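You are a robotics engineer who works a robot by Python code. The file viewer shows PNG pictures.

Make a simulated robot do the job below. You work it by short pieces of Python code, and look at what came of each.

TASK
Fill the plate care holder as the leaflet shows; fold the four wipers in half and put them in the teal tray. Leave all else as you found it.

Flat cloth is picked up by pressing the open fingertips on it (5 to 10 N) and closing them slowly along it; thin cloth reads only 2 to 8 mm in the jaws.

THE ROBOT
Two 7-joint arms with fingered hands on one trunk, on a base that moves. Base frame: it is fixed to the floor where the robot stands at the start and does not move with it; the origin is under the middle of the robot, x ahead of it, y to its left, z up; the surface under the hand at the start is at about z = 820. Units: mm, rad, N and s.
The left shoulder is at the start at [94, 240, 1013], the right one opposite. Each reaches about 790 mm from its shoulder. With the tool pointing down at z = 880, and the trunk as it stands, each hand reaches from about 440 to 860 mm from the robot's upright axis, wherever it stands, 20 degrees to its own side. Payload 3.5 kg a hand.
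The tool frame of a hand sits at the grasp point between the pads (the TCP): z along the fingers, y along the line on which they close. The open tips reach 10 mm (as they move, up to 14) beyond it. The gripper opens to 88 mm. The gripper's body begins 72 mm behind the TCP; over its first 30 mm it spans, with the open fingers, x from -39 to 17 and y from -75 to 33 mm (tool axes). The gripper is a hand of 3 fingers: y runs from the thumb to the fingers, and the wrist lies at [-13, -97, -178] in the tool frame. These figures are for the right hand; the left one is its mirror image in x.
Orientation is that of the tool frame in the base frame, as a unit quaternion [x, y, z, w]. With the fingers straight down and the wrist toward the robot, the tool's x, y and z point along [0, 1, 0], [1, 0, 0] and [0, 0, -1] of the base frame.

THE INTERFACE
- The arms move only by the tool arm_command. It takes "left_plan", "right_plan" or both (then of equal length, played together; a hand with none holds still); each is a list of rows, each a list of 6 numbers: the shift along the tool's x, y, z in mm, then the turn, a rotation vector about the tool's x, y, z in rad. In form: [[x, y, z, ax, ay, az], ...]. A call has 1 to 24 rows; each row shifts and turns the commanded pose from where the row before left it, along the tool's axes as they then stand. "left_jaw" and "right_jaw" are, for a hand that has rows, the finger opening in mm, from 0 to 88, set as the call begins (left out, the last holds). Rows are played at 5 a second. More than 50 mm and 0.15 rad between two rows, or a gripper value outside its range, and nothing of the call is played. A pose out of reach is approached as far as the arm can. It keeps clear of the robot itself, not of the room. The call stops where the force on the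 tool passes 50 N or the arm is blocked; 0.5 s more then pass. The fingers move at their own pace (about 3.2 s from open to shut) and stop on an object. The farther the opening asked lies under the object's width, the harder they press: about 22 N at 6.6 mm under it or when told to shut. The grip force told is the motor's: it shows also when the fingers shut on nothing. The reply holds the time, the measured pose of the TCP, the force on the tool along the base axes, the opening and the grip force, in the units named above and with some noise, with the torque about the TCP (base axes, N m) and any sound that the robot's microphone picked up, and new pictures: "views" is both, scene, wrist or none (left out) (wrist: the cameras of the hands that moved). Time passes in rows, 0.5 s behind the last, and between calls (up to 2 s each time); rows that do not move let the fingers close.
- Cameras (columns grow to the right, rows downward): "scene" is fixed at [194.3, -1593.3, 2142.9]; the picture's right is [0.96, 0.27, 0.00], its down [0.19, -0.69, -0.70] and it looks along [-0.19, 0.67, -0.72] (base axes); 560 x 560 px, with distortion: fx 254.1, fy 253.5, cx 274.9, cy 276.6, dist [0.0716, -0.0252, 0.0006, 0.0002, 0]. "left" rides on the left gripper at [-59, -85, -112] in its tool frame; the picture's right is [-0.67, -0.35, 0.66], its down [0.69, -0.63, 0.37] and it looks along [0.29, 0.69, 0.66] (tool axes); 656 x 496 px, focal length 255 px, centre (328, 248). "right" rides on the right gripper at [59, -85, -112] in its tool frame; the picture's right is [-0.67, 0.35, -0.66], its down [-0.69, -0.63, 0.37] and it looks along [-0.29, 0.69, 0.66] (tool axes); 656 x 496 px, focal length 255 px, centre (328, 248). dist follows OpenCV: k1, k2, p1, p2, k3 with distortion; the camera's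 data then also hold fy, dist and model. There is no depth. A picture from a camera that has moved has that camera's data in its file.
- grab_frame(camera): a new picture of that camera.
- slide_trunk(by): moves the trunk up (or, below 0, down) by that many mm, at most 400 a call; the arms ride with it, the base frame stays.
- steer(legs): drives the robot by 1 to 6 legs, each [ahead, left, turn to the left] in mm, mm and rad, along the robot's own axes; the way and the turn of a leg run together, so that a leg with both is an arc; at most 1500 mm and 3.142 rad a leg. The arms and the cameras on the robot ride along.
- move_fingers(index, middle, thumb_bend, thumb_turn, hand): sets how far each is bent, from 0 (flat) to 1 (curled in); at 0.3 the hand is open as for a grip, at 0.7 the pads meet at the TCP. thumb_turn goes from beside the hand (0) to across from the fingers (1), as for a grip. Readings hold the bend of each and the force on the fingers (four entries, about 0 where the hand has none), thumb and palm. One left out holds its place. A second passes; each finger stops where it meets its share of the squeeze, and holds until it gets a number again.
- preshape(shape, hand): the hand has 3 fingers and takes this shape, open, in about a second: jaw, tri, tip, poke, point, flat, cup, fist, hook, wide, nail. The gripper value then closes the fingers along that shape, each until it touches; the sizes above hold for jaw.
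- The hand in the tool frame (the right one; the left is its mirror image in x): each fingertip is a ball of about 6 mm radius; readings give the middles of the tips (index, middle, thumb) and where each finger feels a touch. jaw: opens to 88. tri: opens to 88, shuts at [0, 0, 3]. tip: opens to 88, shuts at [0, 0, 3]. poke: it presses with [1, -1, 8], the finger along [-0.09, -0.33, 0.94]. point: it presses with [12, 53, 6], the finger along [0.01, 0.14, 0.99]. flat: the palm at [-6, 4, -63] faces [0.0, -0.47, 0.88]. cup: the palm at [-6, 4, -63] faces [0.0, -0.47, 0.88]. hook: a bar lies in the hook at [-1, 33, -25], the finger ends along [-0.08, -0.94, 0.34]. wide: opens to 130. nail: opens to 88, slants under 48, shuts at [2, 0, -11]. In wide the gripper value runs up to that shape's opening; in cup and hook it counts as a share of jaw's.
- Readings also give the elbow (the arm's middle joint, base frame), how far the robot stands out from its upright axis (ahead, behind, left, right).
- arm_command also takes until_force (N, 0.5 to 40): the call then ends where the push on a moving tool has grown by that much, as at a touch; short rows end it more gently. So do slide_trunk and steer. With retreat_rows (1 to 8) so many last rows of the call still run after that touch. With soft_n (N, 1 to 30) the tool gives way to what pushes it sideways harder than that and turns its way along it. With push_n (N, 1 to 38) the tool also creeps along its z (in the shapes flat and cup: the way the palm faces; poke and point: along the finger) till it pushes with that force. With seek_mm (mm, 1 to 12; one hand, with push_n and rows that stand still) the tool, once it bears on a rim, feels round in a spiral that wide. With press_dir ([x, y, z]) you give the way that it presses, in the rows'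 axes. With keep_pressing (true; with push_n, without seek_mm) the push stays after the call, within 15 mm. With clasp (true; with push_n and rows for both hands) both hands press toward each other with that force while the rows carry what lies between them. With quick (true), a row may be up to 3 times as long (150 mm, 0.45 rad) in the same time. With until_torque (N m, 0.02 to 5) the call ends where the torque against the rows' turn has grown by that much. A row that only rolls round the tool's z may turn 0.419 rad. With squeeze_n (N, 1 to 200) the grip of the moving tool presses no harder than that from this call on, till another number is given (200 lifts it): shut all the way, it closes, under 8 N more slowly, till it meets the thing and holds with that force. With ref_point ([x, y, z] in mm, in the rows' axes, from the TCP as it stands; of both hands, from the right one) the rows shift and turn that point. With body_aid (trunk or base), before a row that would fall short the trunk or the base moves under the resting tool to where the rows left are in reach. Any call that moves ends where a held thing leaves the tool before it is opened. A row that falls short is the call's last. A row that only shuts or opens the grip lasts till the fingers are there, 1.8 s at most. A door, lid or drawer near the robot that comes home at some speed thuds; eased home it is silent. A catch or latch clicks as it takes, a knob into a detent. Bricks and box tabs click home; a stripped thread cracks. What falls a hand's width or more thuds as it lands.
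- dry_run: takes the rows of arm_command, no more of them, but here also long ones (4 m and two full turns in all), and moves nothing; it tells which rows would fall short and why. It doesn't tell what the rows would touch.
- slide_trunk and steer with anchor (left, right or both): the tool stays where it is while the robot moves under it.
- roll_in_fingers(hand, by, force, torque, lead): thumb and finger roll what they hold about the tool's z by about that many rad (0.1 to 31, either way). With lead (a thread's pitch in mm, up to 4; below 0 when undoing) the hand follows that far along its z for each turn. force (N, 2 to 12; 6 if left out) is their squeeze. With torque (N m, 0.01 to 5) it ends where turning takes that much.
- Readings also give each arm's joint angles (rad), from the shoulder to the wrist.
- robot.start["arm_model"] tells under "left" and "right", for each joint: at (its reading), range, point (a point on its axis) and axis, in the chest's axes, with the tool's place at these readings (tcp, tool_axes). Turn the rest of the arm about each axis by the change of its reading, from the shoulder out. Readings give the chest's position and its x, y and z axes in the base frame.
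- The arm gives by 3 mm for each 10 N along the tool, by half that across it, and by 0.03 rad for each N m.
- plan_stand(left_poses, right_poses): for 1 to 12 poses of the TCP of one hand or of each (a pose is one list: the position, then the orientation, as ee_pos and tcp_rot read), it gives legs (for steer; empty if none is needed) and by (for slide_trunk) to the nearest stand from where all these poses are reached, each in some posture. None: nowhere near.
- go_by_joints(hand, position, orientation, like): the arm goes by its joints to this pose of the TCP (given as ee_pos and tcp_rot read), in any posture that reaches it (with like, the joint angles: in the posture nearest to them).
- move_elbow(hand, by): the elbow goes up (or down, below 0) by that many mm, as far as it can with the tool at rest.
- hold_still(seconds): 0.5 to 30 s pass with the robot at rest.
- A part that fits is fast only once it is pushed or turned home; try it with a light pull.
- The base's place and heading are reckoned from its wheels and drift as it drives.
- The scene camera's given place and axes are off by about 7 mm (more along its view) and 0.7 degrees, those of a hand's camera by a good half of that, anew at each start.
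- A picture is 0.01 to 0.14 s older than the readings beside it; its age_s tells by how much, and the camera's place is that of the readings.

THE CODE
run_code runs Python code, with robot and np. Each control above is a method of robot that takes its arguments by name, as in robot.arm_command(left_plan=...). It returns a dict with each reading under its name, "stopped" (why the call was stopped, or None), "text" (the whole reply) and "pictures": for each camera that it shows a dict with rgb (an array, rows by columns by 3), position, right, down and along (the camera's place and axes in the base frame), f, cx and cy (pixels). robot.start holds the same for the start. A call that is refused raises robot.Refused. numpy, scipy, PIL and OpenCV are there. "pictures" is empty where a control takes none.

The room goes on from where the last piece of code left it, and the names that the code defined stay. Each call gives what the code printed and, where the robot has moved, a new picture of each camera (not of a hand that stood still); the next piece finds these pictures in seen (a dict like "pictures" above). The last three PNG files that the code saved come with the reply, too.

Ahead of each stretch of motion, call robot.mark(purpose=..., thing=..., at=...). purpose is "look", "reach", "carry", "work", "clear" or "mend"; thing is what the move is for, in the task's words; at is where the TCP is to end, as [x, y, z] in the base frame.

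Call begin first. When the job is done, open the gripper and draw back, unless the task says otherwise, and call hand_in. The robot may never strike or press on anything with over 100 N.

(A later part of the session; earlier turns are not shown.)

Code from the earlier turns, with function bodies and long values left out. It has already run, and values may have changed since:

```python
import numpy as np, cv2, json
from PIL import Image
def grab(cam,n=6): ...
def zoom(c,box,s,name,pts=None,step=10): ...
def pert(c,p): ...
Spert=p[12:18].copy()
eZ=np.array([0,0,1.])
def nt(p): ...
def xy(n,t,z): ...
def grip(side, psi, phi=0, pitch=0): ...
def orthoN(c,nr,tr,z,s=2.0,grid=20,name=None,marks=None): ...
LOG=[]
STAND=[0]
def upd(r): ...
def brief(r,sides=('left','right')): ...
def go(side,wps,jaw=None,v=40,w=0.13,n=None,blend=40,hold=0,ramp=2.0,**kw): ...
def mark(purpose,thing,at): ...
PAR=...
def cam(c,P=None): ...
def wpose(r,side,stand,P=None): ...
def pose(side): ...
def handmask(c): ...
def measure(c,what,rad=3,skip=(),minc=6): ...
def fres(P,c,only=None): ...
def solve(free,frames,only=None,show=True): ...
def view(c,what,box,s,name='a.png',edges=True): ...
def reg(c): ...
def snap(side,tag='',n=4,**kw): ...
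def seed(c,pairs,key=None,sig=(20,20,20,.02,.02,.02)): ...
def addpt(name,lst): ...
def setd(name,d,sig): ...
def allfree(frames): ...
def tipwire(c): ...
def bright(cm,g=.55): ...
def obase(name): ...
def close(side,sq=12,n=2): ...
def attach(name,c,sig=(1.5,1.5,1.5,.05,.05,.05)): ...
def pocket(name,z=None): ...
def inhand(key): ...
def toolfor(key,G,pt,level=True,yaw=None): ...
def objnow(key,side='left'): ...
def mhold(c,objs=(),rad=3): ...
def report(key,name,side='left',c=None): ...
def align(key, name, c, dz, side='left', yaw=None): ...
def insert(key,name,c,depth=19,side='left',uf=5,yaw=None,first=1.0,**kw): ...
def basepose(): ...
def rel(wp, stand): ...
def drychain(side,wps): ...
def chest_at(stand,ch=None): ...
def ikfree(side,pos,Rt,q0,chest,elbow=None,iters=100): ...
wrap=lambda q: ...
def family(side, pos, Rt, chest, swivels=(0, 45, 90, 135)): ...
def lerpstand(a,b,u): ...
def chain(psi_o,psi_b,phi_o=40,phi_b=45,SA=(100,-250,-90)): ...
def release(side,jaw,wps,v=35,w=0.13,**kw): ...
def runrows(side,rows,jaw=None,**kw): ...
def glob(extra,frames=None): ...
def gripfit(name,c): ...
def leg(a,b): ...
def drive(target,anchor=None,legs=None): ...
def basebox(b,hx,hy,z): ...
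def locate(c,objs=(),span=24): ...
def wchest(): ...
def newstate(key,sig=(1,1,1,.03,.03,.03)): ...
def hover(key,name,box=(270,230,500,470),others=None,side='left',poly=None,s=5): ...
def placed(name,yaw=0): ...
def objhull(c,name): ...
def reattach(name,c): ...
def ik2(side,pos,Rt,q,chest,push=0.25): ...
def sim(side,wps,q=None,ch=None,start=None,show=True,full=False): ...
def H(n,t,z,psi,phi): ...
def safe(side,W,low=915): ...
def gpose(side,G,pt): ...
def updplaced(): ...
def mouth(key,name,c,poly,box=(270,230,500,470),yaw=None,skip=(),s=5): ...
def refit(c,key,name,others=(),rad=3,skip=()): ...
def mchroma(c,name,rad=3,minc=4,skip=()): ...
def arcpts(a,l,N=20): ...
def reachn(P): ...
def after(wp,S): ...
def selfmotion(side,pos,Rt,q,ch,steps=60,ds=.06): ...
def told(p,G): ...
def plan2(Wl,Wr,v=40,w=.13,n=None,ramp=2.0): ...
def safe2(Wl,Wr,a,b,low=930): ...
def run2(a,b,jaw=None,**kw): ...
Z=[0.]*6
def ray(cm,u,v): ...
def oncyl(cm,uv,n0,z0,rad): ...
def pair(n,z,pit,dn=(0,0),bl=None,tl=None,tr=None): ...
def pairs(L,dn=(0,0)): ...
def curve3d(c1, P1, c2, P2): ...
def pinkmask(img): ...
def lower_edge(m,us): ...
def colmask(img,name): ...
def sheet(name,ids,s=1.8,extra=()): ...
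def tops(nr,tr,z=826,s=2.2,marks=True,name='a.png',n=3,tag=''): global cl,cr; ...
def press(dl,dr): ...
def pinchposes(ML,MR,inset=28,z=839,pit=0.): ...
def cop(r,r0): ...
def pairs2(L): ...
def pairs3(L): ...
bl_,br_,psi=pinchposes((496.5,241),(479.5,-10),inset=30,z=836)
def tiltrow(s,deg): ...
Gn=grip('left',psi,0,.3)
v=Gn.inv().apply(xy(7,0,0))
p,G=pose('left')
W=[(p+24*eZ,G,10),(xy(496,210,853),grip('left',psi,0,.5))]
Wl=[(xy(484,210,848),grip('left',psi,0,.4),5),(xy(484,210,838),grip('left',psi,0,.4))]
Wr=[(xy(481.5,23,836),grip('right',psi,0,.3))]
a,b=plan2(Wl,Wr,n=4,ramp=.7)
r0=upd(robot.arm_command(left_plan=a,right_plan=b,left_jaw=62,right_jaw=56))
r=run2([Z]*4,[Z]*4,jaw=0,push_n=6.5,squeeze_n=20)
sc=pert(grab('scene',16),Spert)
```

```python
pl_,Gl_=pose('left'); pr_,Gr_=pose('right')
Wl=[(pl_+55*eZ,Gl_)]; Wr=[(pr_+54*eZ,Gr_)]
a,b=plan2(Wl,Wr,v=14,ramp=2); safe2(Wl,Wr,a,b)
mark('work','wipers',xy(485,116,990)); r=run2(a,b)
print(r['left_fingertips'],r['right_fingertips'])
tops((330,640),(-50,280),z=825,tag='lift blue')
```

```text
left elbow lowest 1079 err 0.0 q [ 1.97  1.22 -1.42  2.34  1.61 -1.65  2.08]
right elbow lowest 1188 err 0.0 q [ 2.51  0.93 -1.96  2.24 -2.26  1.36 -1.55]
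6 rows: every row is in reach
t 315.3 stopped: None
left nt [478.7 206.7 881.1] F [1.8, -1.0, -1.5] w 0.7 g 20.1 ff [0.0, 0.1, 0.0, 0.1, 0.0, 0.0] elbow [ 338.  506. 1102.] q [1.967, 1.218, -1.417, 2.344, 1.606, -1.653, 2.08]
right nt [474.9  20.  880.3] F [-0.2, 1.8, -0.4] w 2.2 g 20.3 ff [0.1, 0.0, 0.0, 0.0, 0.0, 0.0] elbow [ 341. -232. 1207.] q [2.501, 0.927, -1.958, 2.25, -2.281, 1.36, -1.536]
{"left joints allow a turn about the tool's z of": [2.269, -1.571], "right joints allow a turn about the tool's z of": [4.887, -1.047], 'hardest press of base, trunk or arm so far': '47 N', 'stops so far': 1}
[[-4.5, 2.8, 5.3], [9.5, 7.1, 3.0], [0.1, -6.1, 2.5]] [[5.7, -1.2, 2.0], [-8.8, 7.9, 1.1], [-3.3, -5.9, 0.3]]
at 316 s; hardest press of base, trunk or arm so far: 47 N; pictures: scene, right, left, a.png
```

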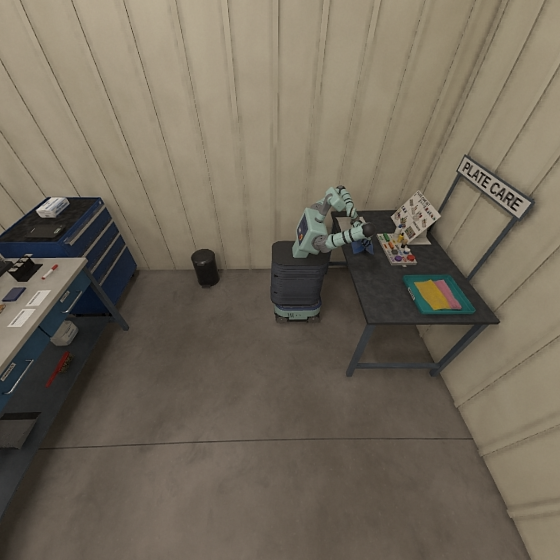

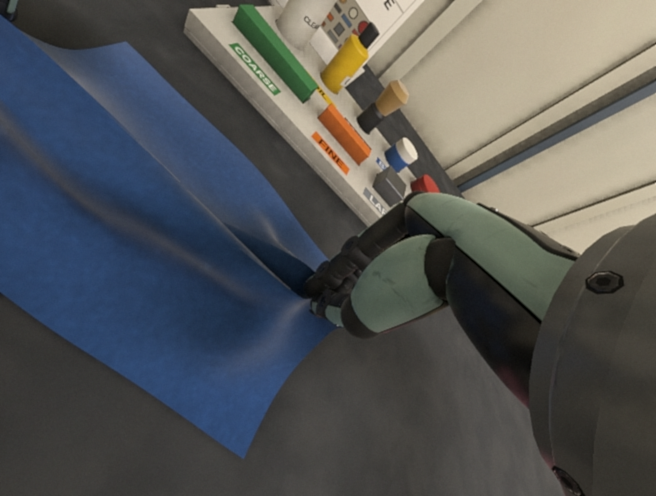

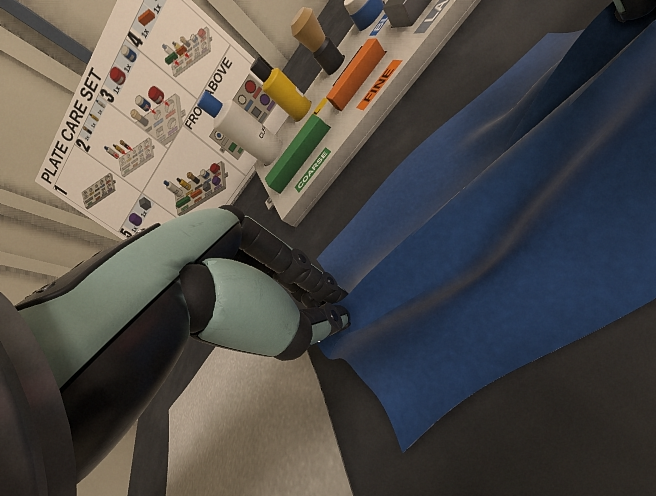

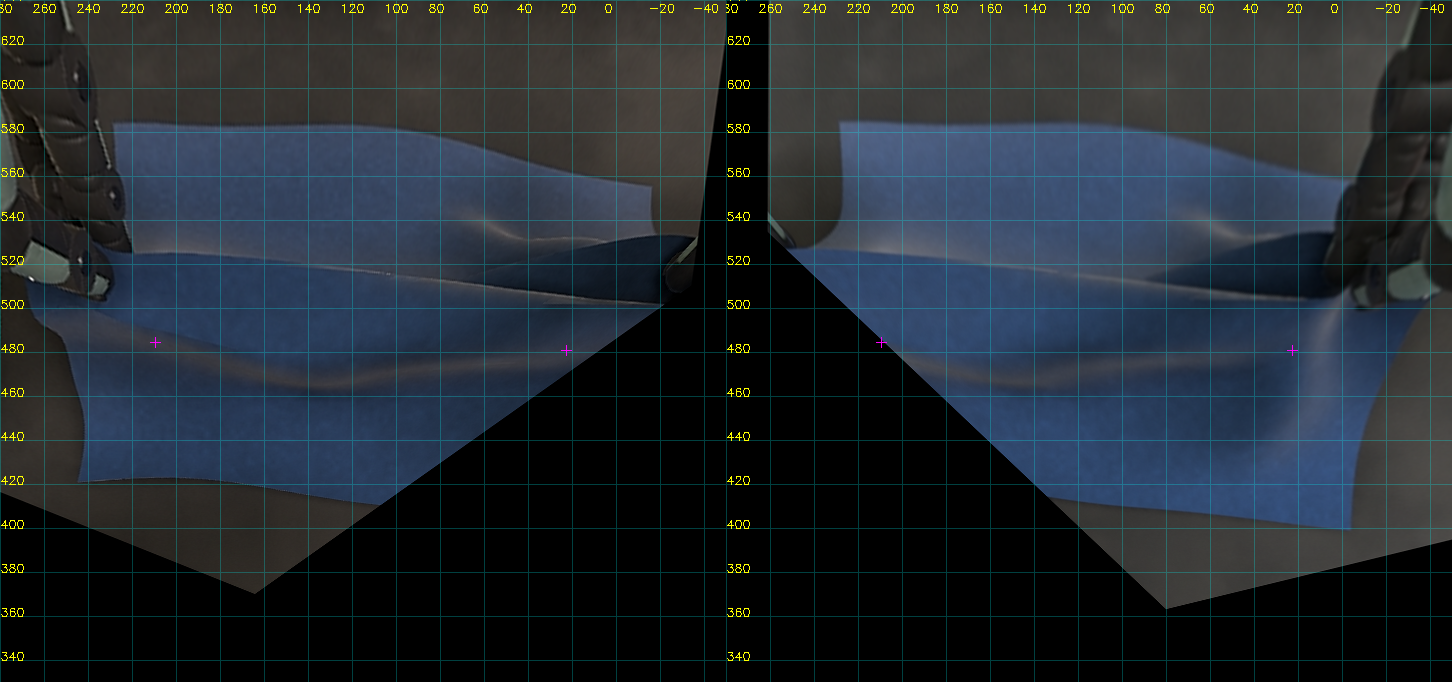

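```python
bp=basepose(); pl_,Gl_=pose('left'); pr_,Gr_=pose('right'); sp=np.linalg.norm((pl_-pr_)[:2]); print(sp)
tc=bp[1]+8
Wl=[(pl_+70*eZ,Gl_,40),(xy(505,tc+sp/2+.5,995),grip('left',0,0,0))]; Wr=[(pr_+70*eZ,Gr_,40),(xy(505,tc-sp/2-.5,995),grip('right',0,0,0))]
a,b=plan2(Wl,Wr,v=24,ramp=2); safe2(Wl,Wr,a,b)
r=run2(a,b)
assert r['stopped'] is None
mark('carry','wipers',xy(800,-454,853))
r=drive((0,-468,0))
cl=snap('left','tray blue',n=2); cr=snap('right','tray blue',n=2)
Image.fromarray(np.hstack([orthoN(cam(c),(640,1020),(-660,-240),856,2,20) for c in (cl,cr)])).save('a.png')
print(nt(pose('left')[0]),nt(pose('right')[0]))
```

```text
186.6733074557081
left elbow lowest 1112 err 0.0 q [ 2.24  1.16 -1.36  2.1   1.99 -1.79  2.02]
right elbow lowest 1215 err 0.0 q [ 2.67  1.11 -1.89  2.09 -1.96  1.38 -2.04]
8 rows: every row is in reach
t 317.8 stopped: None
left nt [499.1 185.6 994.4] F [2.1, -1.9, -1.7] w 0.7 g 20.0 ff [0.0, 0.1, 0.0, 0.1, 0.0, 0.1] elbow [ 332.  478. 1161.] q [2.241, 1.164, -1.361, 2.098, 1.998, -1.789, 2.005]
right nt [498.7  -1.7 994.5] F [0.2, 2.6, -0.3] w 2.0 g 19.9 ff [0.1, 0.0, 0.0, 0.0, 0.1, 0.0] elbow [ 291. -275. 1236.] q [2.67, 1.115, -1.887, 2.091, -1.965, 1.381, -2.021]
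{"left joints allow a turn about the tool's z of": [1.92, -1.396], "right joints allow a turn about the tool's z of": [5.411, -0.698], 'hardest press of base, trunk or arm so far': '47 N', 'stops so far': 1}
legs [[   4.6  -554.89   -0.  ]]
t 321.2 stopped: None
left nt [ 503.  -389.1  993.9] F [1.2, -2.0, -1.3] w 0.7 g 20.1 ff [0.0, 0.0, 0.1, 0.0, 0.1, 0.0] elbow [ 336.  -98. 1161.] q [2.239, 1.164, -1.361, 2.098, 1.997, -1.789, 2.007]
right nt [ 502.6 -576.4  994.7] F [-1.9, 2.2, -1.2] w 2.0 g 20.0 ff [0.0, 0.1, 0.1, 0.0, 0.0, 0.1] elbow [ 295. -851. 1236.] q [2.67, 1.115, -1.887, 2.089, -1.963, 1.379, -2.032]
{'hardest press of base, trunk or arm so far': '47 N', 'stops so far': 1}
base [  -5.351 -488.632    0.16 ] [560.0, 260.0, 450.0, 430.0] [198.4, -449.0, 1015.0] [-105.0, 349.0]
[ 509.77  -386.144  993.951] [ 509.652 -573.515  994.723]
at 321 s; hardest press of base, trunk or arm so far: 47 N; pictures: scene, right, left, a.png
```

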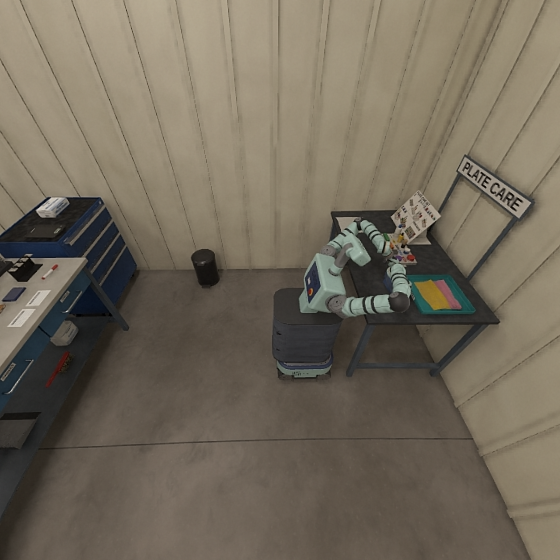

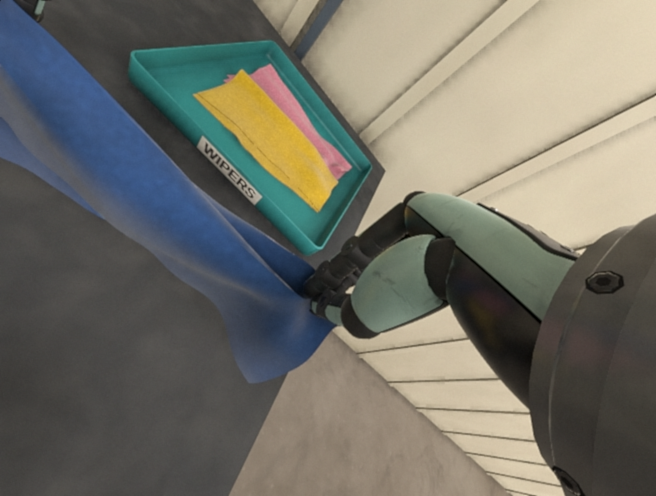

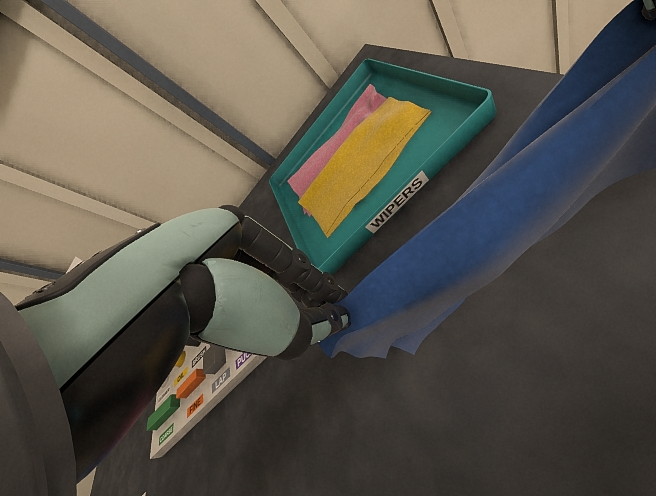

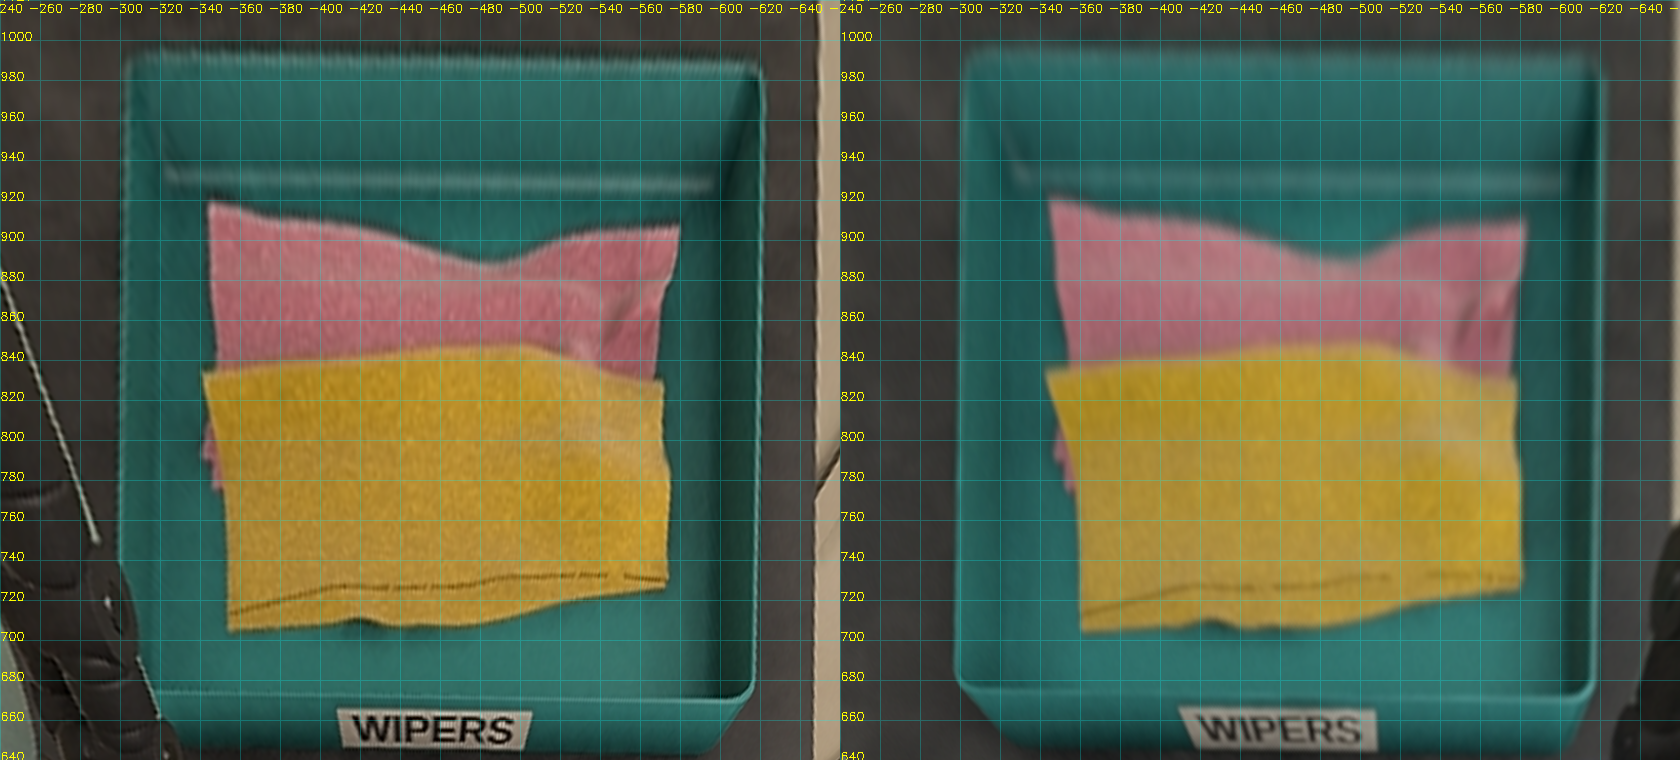

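```python
PAR['st%d'%STAND[0]][:3]+=xy(-2.5,6,0)
def onsph(cm,uv,c0,rad):
    o,d=ray(cm,*uv); b_=(o-c0)@d; D=b_*b_-((o-c0)@(o-c0)-rad**2)
    return None if D<0 else (nt(o+d*(-b_+np.sqrt(D))-c0)).round()
pL_=pose('left')[0]-4*eZ; pR_=pose('right')[0]-4*eZ; print(nt(pL_),nt(pR_))
print('left lower',onsph(cam(cl),(413,354),pL_,121),'left upper',onsph(cam(cl),(385,358),pL_,92),'right upper',onsph(cam(cr),(248,383),pR_,100))
zoom(cam(cl),(290,220,560,380),5,'a.png',step=20); zoom(cam(cr),(130,200,380,400),5,'b.png',step=20)
```

```text
[ 507.27  -380.144  989.951] [ 507.152 -567.515  990.723]
left lower [  -8.   15. -120.] left upper [ -8.  27. -88.] right upper [-40. -28. -87.]
at 321 s; hardest press of base, trunk or arm so far: 47 N; pictures: a.png, b.png
```

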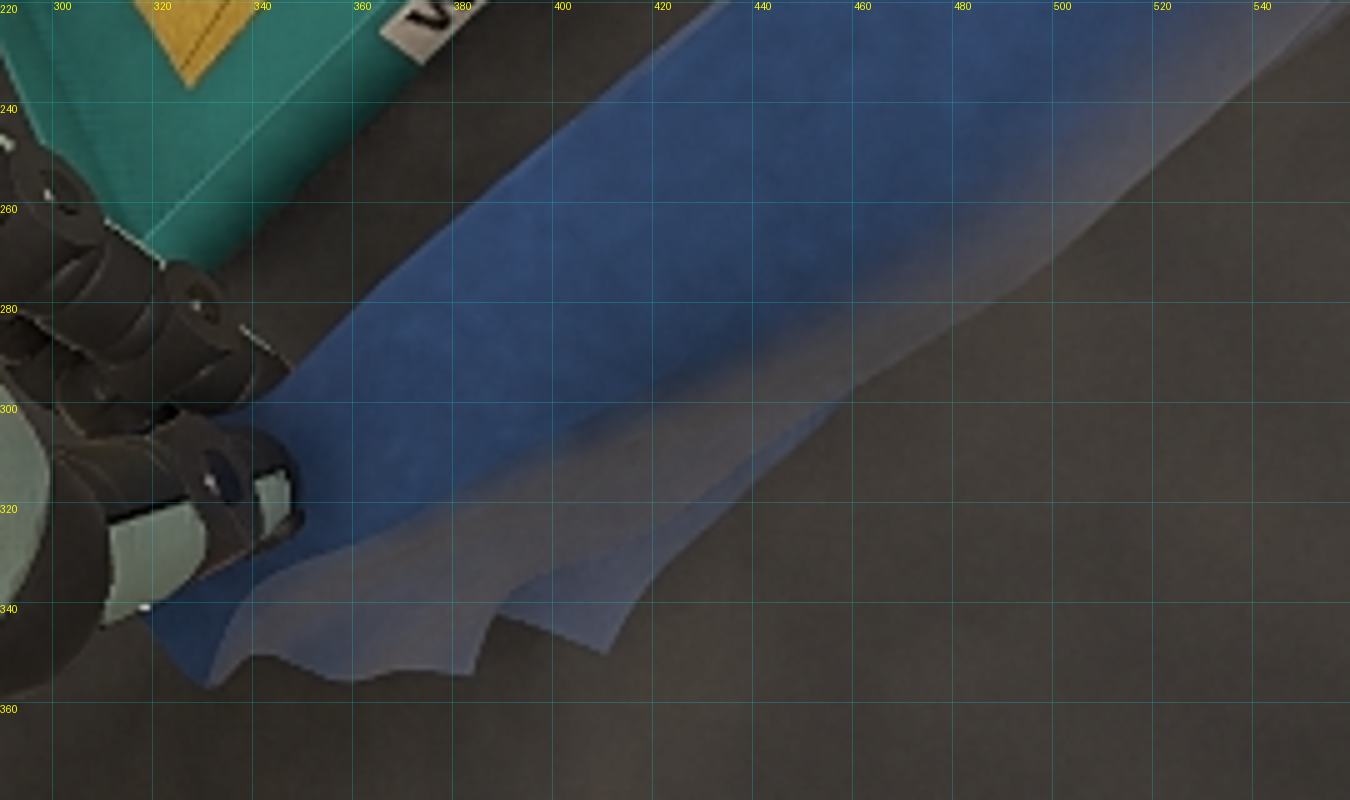

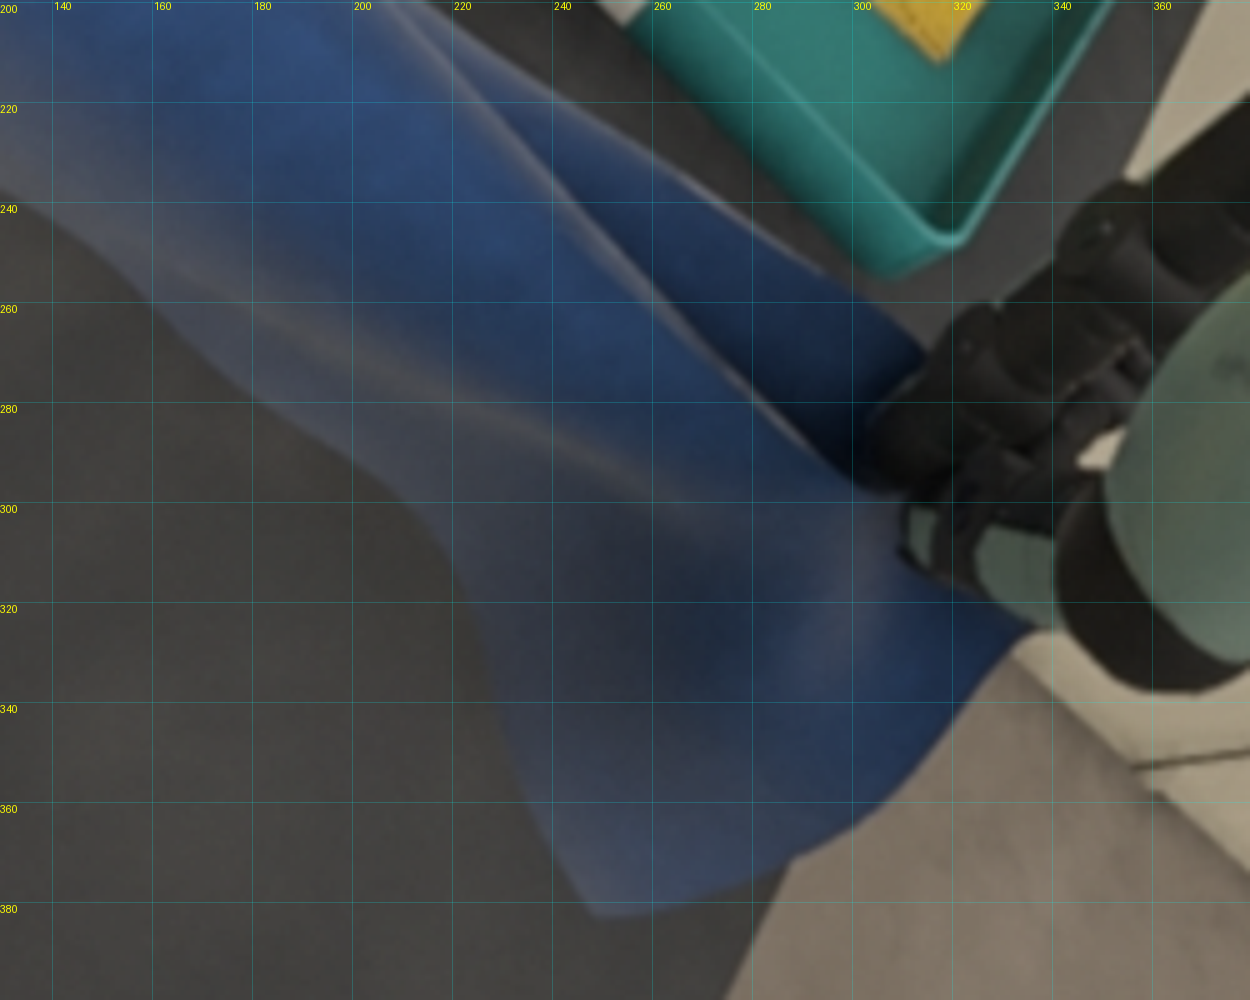

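```python
SP=187.5; TC=-455
def pairs4(L):
    # rows: left n, z, right n, z, pitch, [blend]; the hands keep their distance
    Wl=[];Wr=[]
    for x in L:
        bl=(x[5],) if len(x)>5 else (); dt=np.sqrt(SP**2-(x[0]-x[2])**2-(x[1]-x[3])**2)/2
        Wl.append((xy(x[0],TC+dt,x[1]),grip('left',0,0,x[4]))+bl); Wr.append((xy(x[2],TC-dt,x[3]),grip('right',0,0,x[4]))+bl)
    return Wl,Wr
Wl,Wr=pairs4([(708,995,716,990,2,25),(713,952,720,940,2,8),(724,936,742,918,3,8),(736,928,766,907,4)])
a,b=plan2(Wl,Wr,v=18,ramp=2.5); safe2(Wl,Wr,a,b)
r=run2(a,b)
tops((640,860),(-640,-270),z=828,n=1,tag='lay blue',name='b.png')
sc=grab('scene',8); zoom(sc,(390,250,480,330),10,'a.png',step=0)
```

```text
left elbow lowest 1072 err 0.0 q [ 1.93  0.81 -1.3   1.2   1.56 -1.4   1.31]
right elbow lowest 1109 err 0.0 q [ 2.17  0.58 -1.85  0.9  -1.84  1.04 -2.52]
20 rows: every row is in reach
t 326.5 stopped: None
left nt [ 731.7 -372.9  928.1] F [1.7, -1.4, -2.4] w 0.7 g 20.3 ff [0.1, 0.1, 0.1, 0.0, 0.0, 0.0] elbow [ 403. -171. 1072.] q [1.934, 0.806, -1.288, 1.203, 1.562, -1.415, 1.309]
right nt [ 761.7 -556.4  906.3] F [-1.6, 2.8, 0.0] w 1.9 g 19.8 ff [0.1, 0.1, 0.0, 0.1, 0.0, 0.0] elbow [ 407. -727. 1109.] q [2.164, 0.579, -1.836, 0.899, -1.848, 1.052, -2.529]
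{"left joints allow a turn about the tool's z of": [1.222, -1.047], "right joints allow a turn about the tool's z of": [0.524, -0.175], 'hardest press of base, trunk or arm so far': '47 N', 'stops so far': 1}
at 327 s; hardest press of base, trunk or arm so far: 47 N; pictures: scene, right, left, b.png, a.png
```

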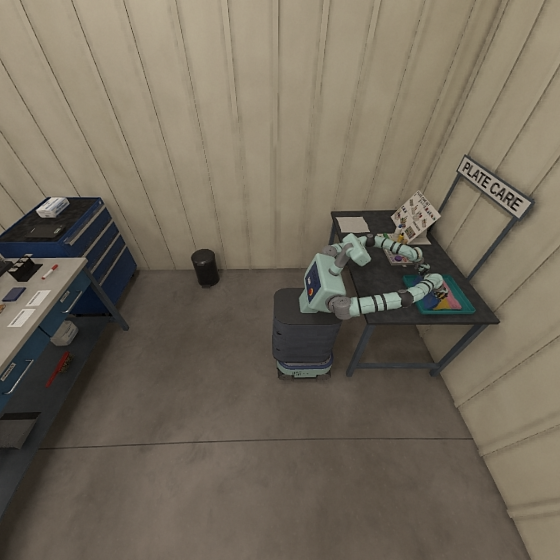

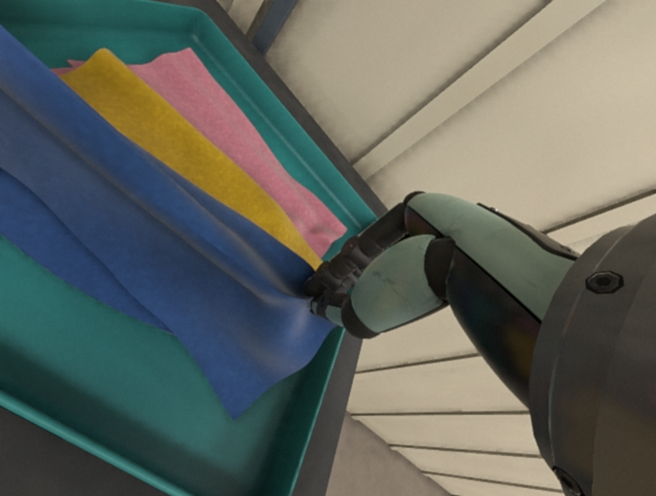

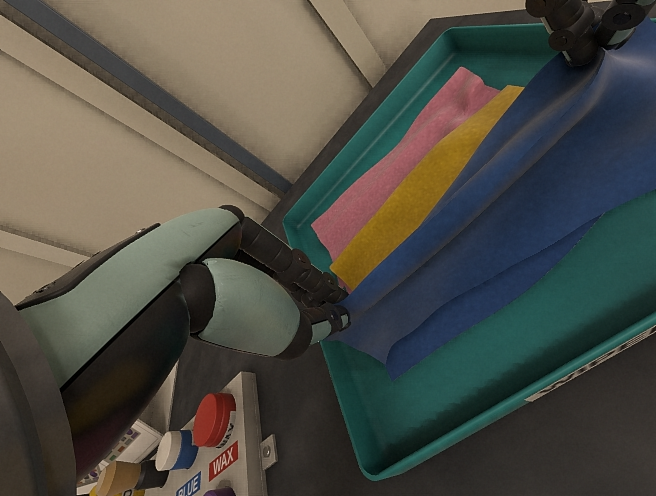

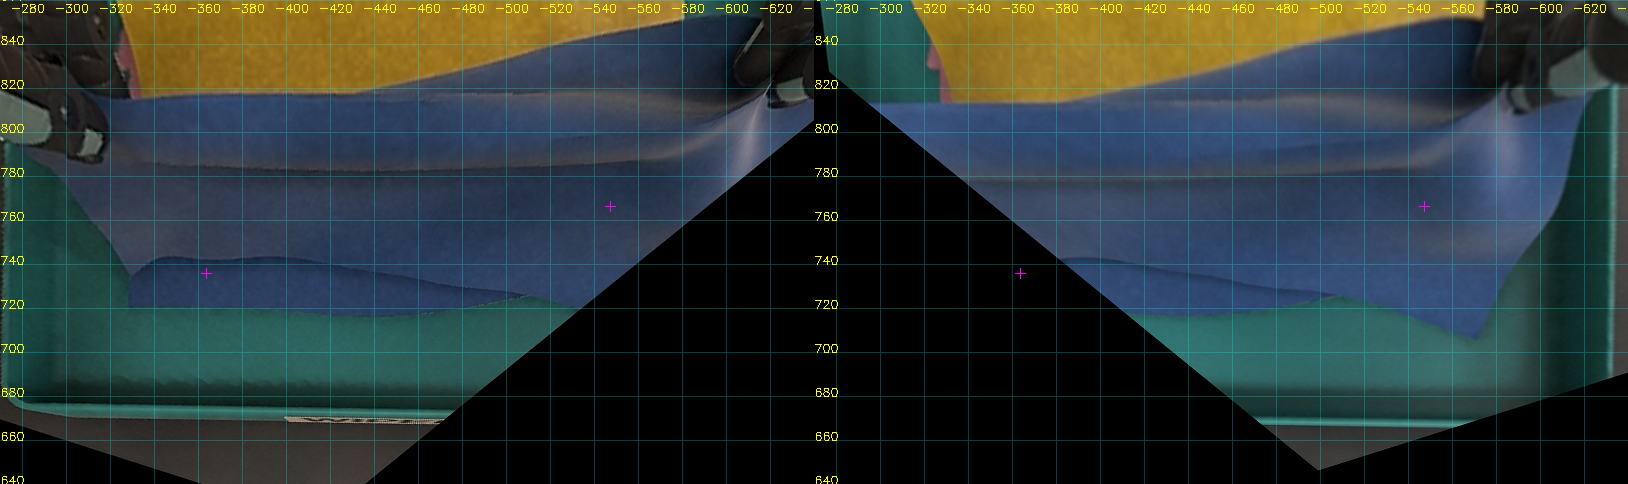

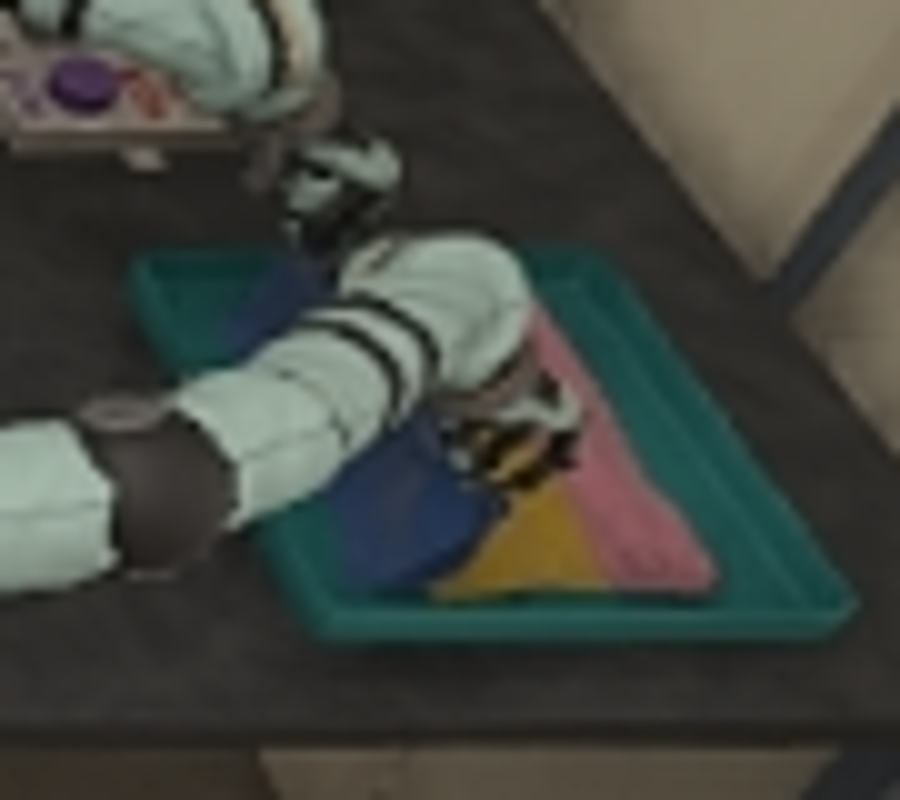

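```python
Wl,Wr=pairs4([(728,927,766,906,4,3),(730,915,772,902,4,6),(755,893,788,887,7,10),(780,872,806,870,11,10),(799,856,820,856,15)])
a,b=plan2(Wl,Wr,v=9,ramp=1); safe2(Wl,Wr,a,b)
r=run2(a,b)
tops((660,900),(-640,-270),z=829,n=1,tag='down blue',name='b.png')
sc=grab('scene',8); zoom(sc,(390,250,480,330),10,'a.png',step=0)
```

```text
left elbow lowest 1019 err 0.0 q [ 1.79  0.68 -1.33  1.01  1.17 -1.04  1.28]
right elbow lowest 1052 err 0.0 q [ 2.02  0.45 -1.86  0.69 -1.99  0.78 -2.34]
14 rows: every row is in reach
t 330.0 stopped: None
left nt [ 795.1 -371.7  856.1] F [2.3, -2.0, -0.9] w 0.7 g 19.5 ff [0.0, 0.1, 0.1, 0.0, 0.0, 0.1] elbow [ 414. -195. 1019.] q [1.791, 0.679, -1.318, 1.011, 1.154, -1.044, 1.271]
right nt [ 817.2 -557.3  857.1] F [-1.5, 1.8, -0.2] w 1.9 g 20.0 ff [0.0, 0.0, 0.0, 0.0, 0.1, 0.0] elbow [ 417. -697. 1053.] q [2.016, 0.438, -1.857, 0.66, -1.981, 0.78, -2.354]
{"left joints allow a turn about the tool's z of": [0.873, -0.873], "right joints allow a turn about the tool's z of": [0.349, -0.349], 'hardest press of base, trunk or arm so far': '47 N', 'stops so far': 1}
at 330 s; hardest press of base, trunk or arm so far: 47 N; pictures: scene, right, left, b.png, a.png
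```

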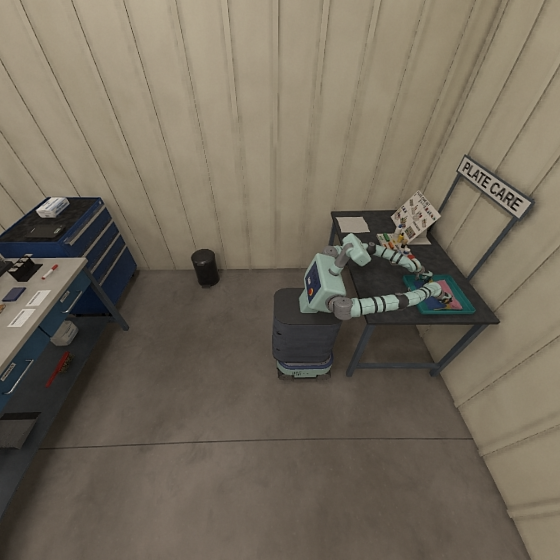

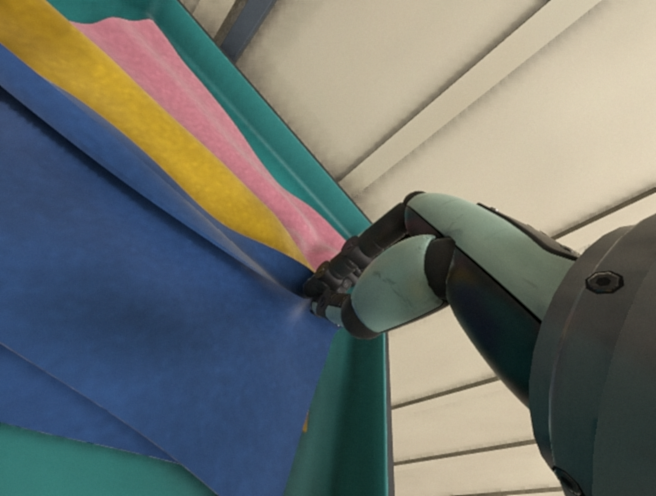

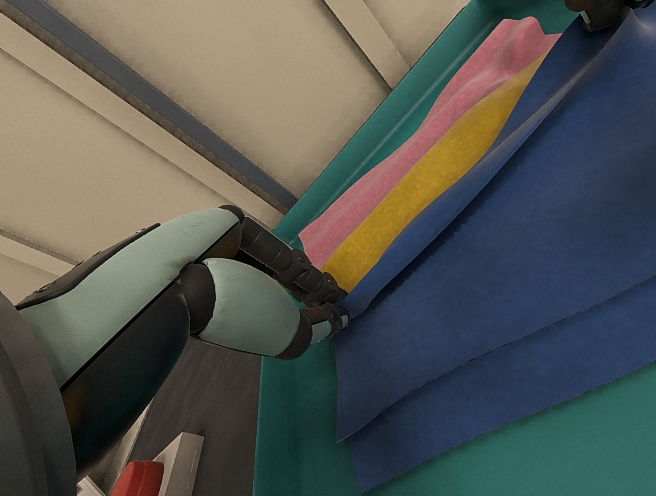

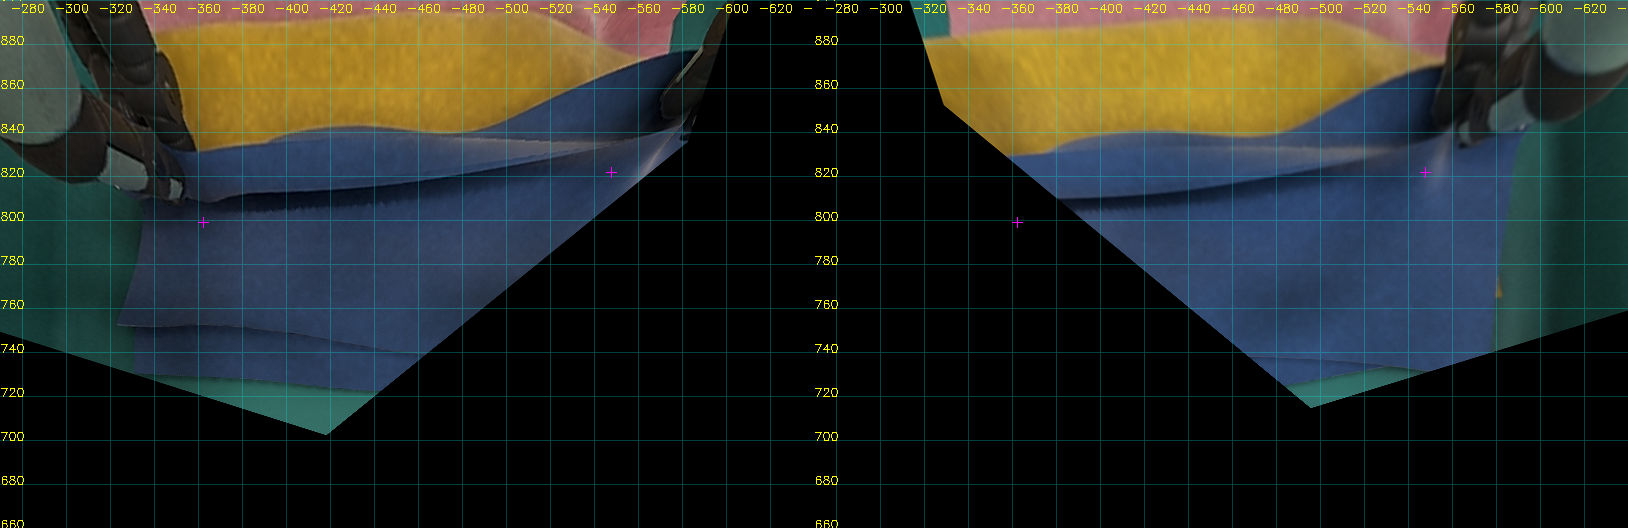

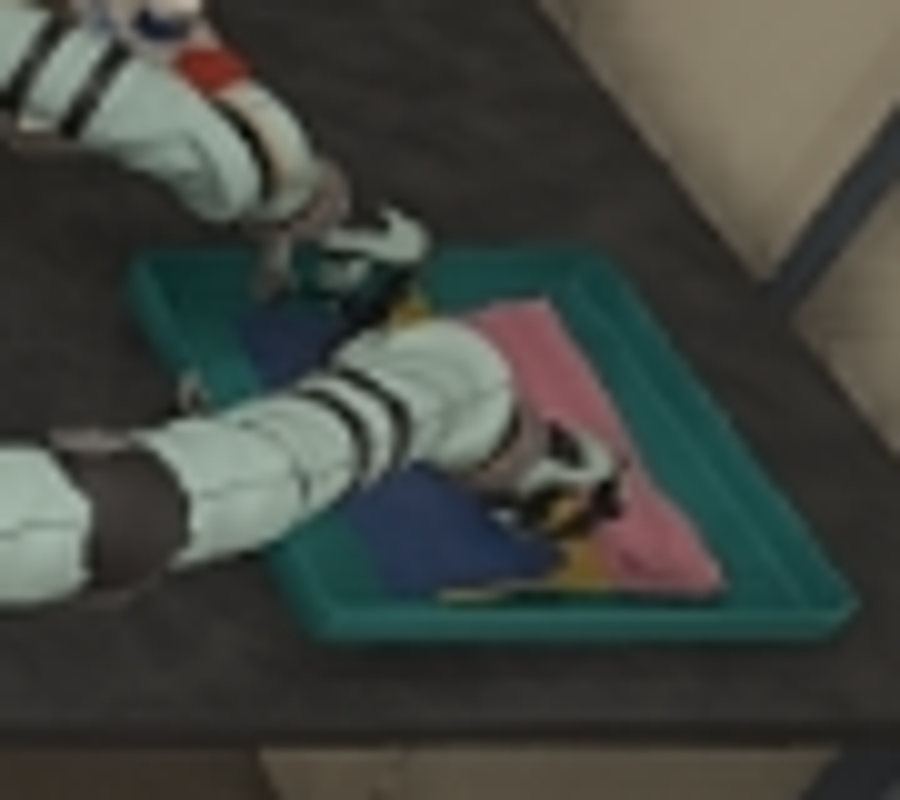

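```python
import inspect
tops((660,940),(-620,-280),z=832,s=2.2,name='a.png',n=3,tag='b0')
Image.fromarray(np.hstack([cl['rgb'],cr['rgb']]).astype(np.uint8)).save('b.png') if isinstance(cl,dict) else print(type(cl))
```

```text
at 330 s; hardest press of base, trunk or arm so far: 47 N; pictures: a.png, b.png
```

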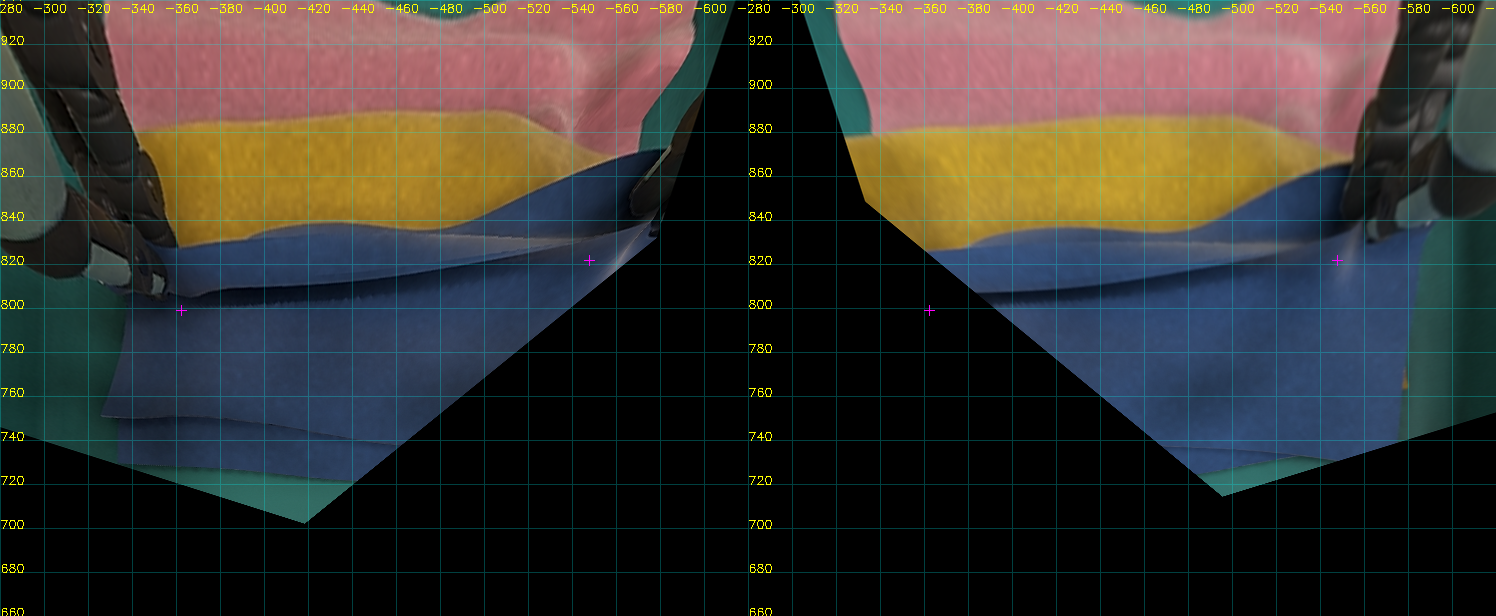

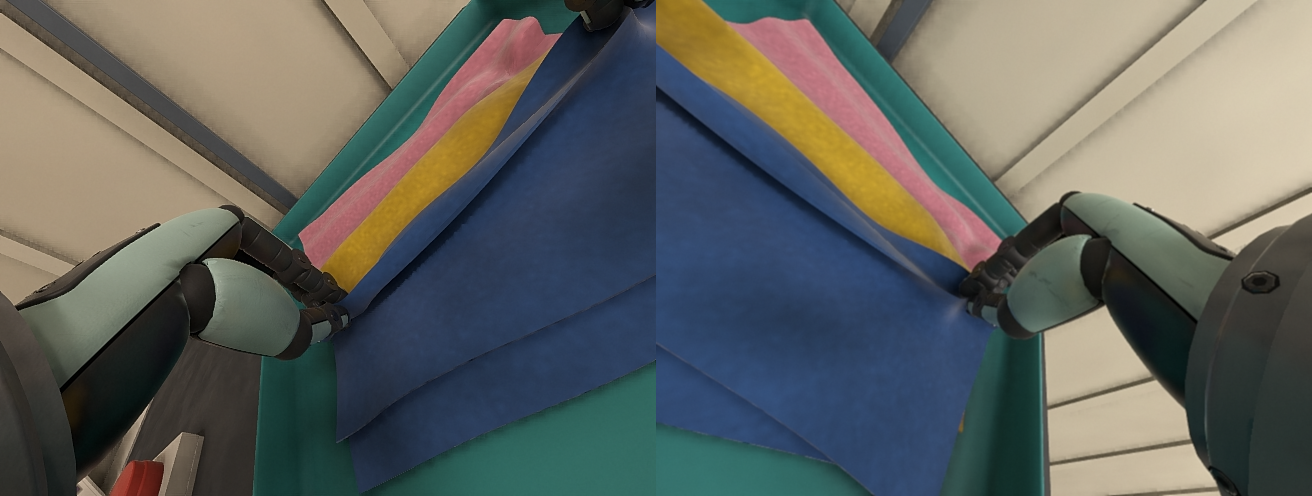

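```python
for i,c in enumerate(LOG[-30:]):
    s=c['side']; p=wpose(c['r'],s,c['stand'])[0]
    print(len(LOG)-30+i,s,c['tag'],c['stand'],c['r']['clock'],nt(p).round())
```

```text
120 left open yellow 8 274.1 [ 816. -360.  853.]
121 right open yellow 8 274.1 [ 842. -550.  854.]
122 left laid yellow 8 277.4 [ 769. -361.  945.]
123 right laid yellow 8 277.4 [ 767. -550.  945.]
124 left at blue 9 284.3 [491. 206. 899.]
125 right at blue 9 284.3 [481.  16. 900.]
126 left pinch blue 9 289.4 [495. 210. 831.]
127 right pinch blue 9 289.4 [481.  20. 830.]
128 left reopen blue 9 291.3 [496. 211. 832.]
129 right reopen blue 9 291.3 [476.  19. 833.]
130 left flat blue 9 295.2 [495. 212. 833.]
131 right flat blue 9 295.2 [483.  19. 838.]
132 left pinch blue 9 299.2 [474. 212. 831.]
133 right pinch blue 9 299.2 [459.  21. 831.]
134 left free blue 9 301.2 [464. 211. 858.]
135 right free blue 9 301.2 [483.  22. 852.]
136 left flat blue 9 306.7 [498. 211. 850.]
137 right flat blue 9 306.7 [483.  22. 852.]
138 left pinch blue 9 312.6 [485. 211. 829.]
139 right pinch blue 9 312.6 [481.  24. 830.]
140 left lift blue 9 315.3 [485. 210. 881.]
141 right lift blue 9 315.3 [481.  23. 880.]
142 left tray blue 10 321.2 [ 507. -380.  994.]
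143 right tray blue 10 321.2 [ 507. -568.  995.]
144 left lay blue 10 326.5 [ 736. -364.  928.]
145 right lay blue 10 326.5 [ 766. -547.  906.]
146 left down blue 10 330.0 [ 799. -362.  856.]
147 right down blue 10 330.0 [ 822. -548.  857.]
148 left b0 10 330.0 [ 799. -362.  856.]
149 right b0 10 330.0 [ 822. -548.  857.]
at 330 s; hardest press of base, trunk or arm so far: 47 N; pictures: none, as the robot has not moved
```

```python
Image.fromarray(np.vstack([np.hstack([LOG[i]['rgb'],LOG[i+1]['rgb']]) for i in (142,144)]).astype(np.uint8)).save('a.png')
Image.fromarray(np.vstack([np.hstack([LOG[i]['rgb'],LOG[i+1]['rgb']]) for i in (120,122)]).astype(np.uint8)).save('b.png')
zoom(cam(LOG[148]),(280,150,600,496),3,'c.png',step=0)
```

```text
at 330 s; hardest press of base, trunk or arm so far: 47 N; pictures: a.png, b.png, c.png
```

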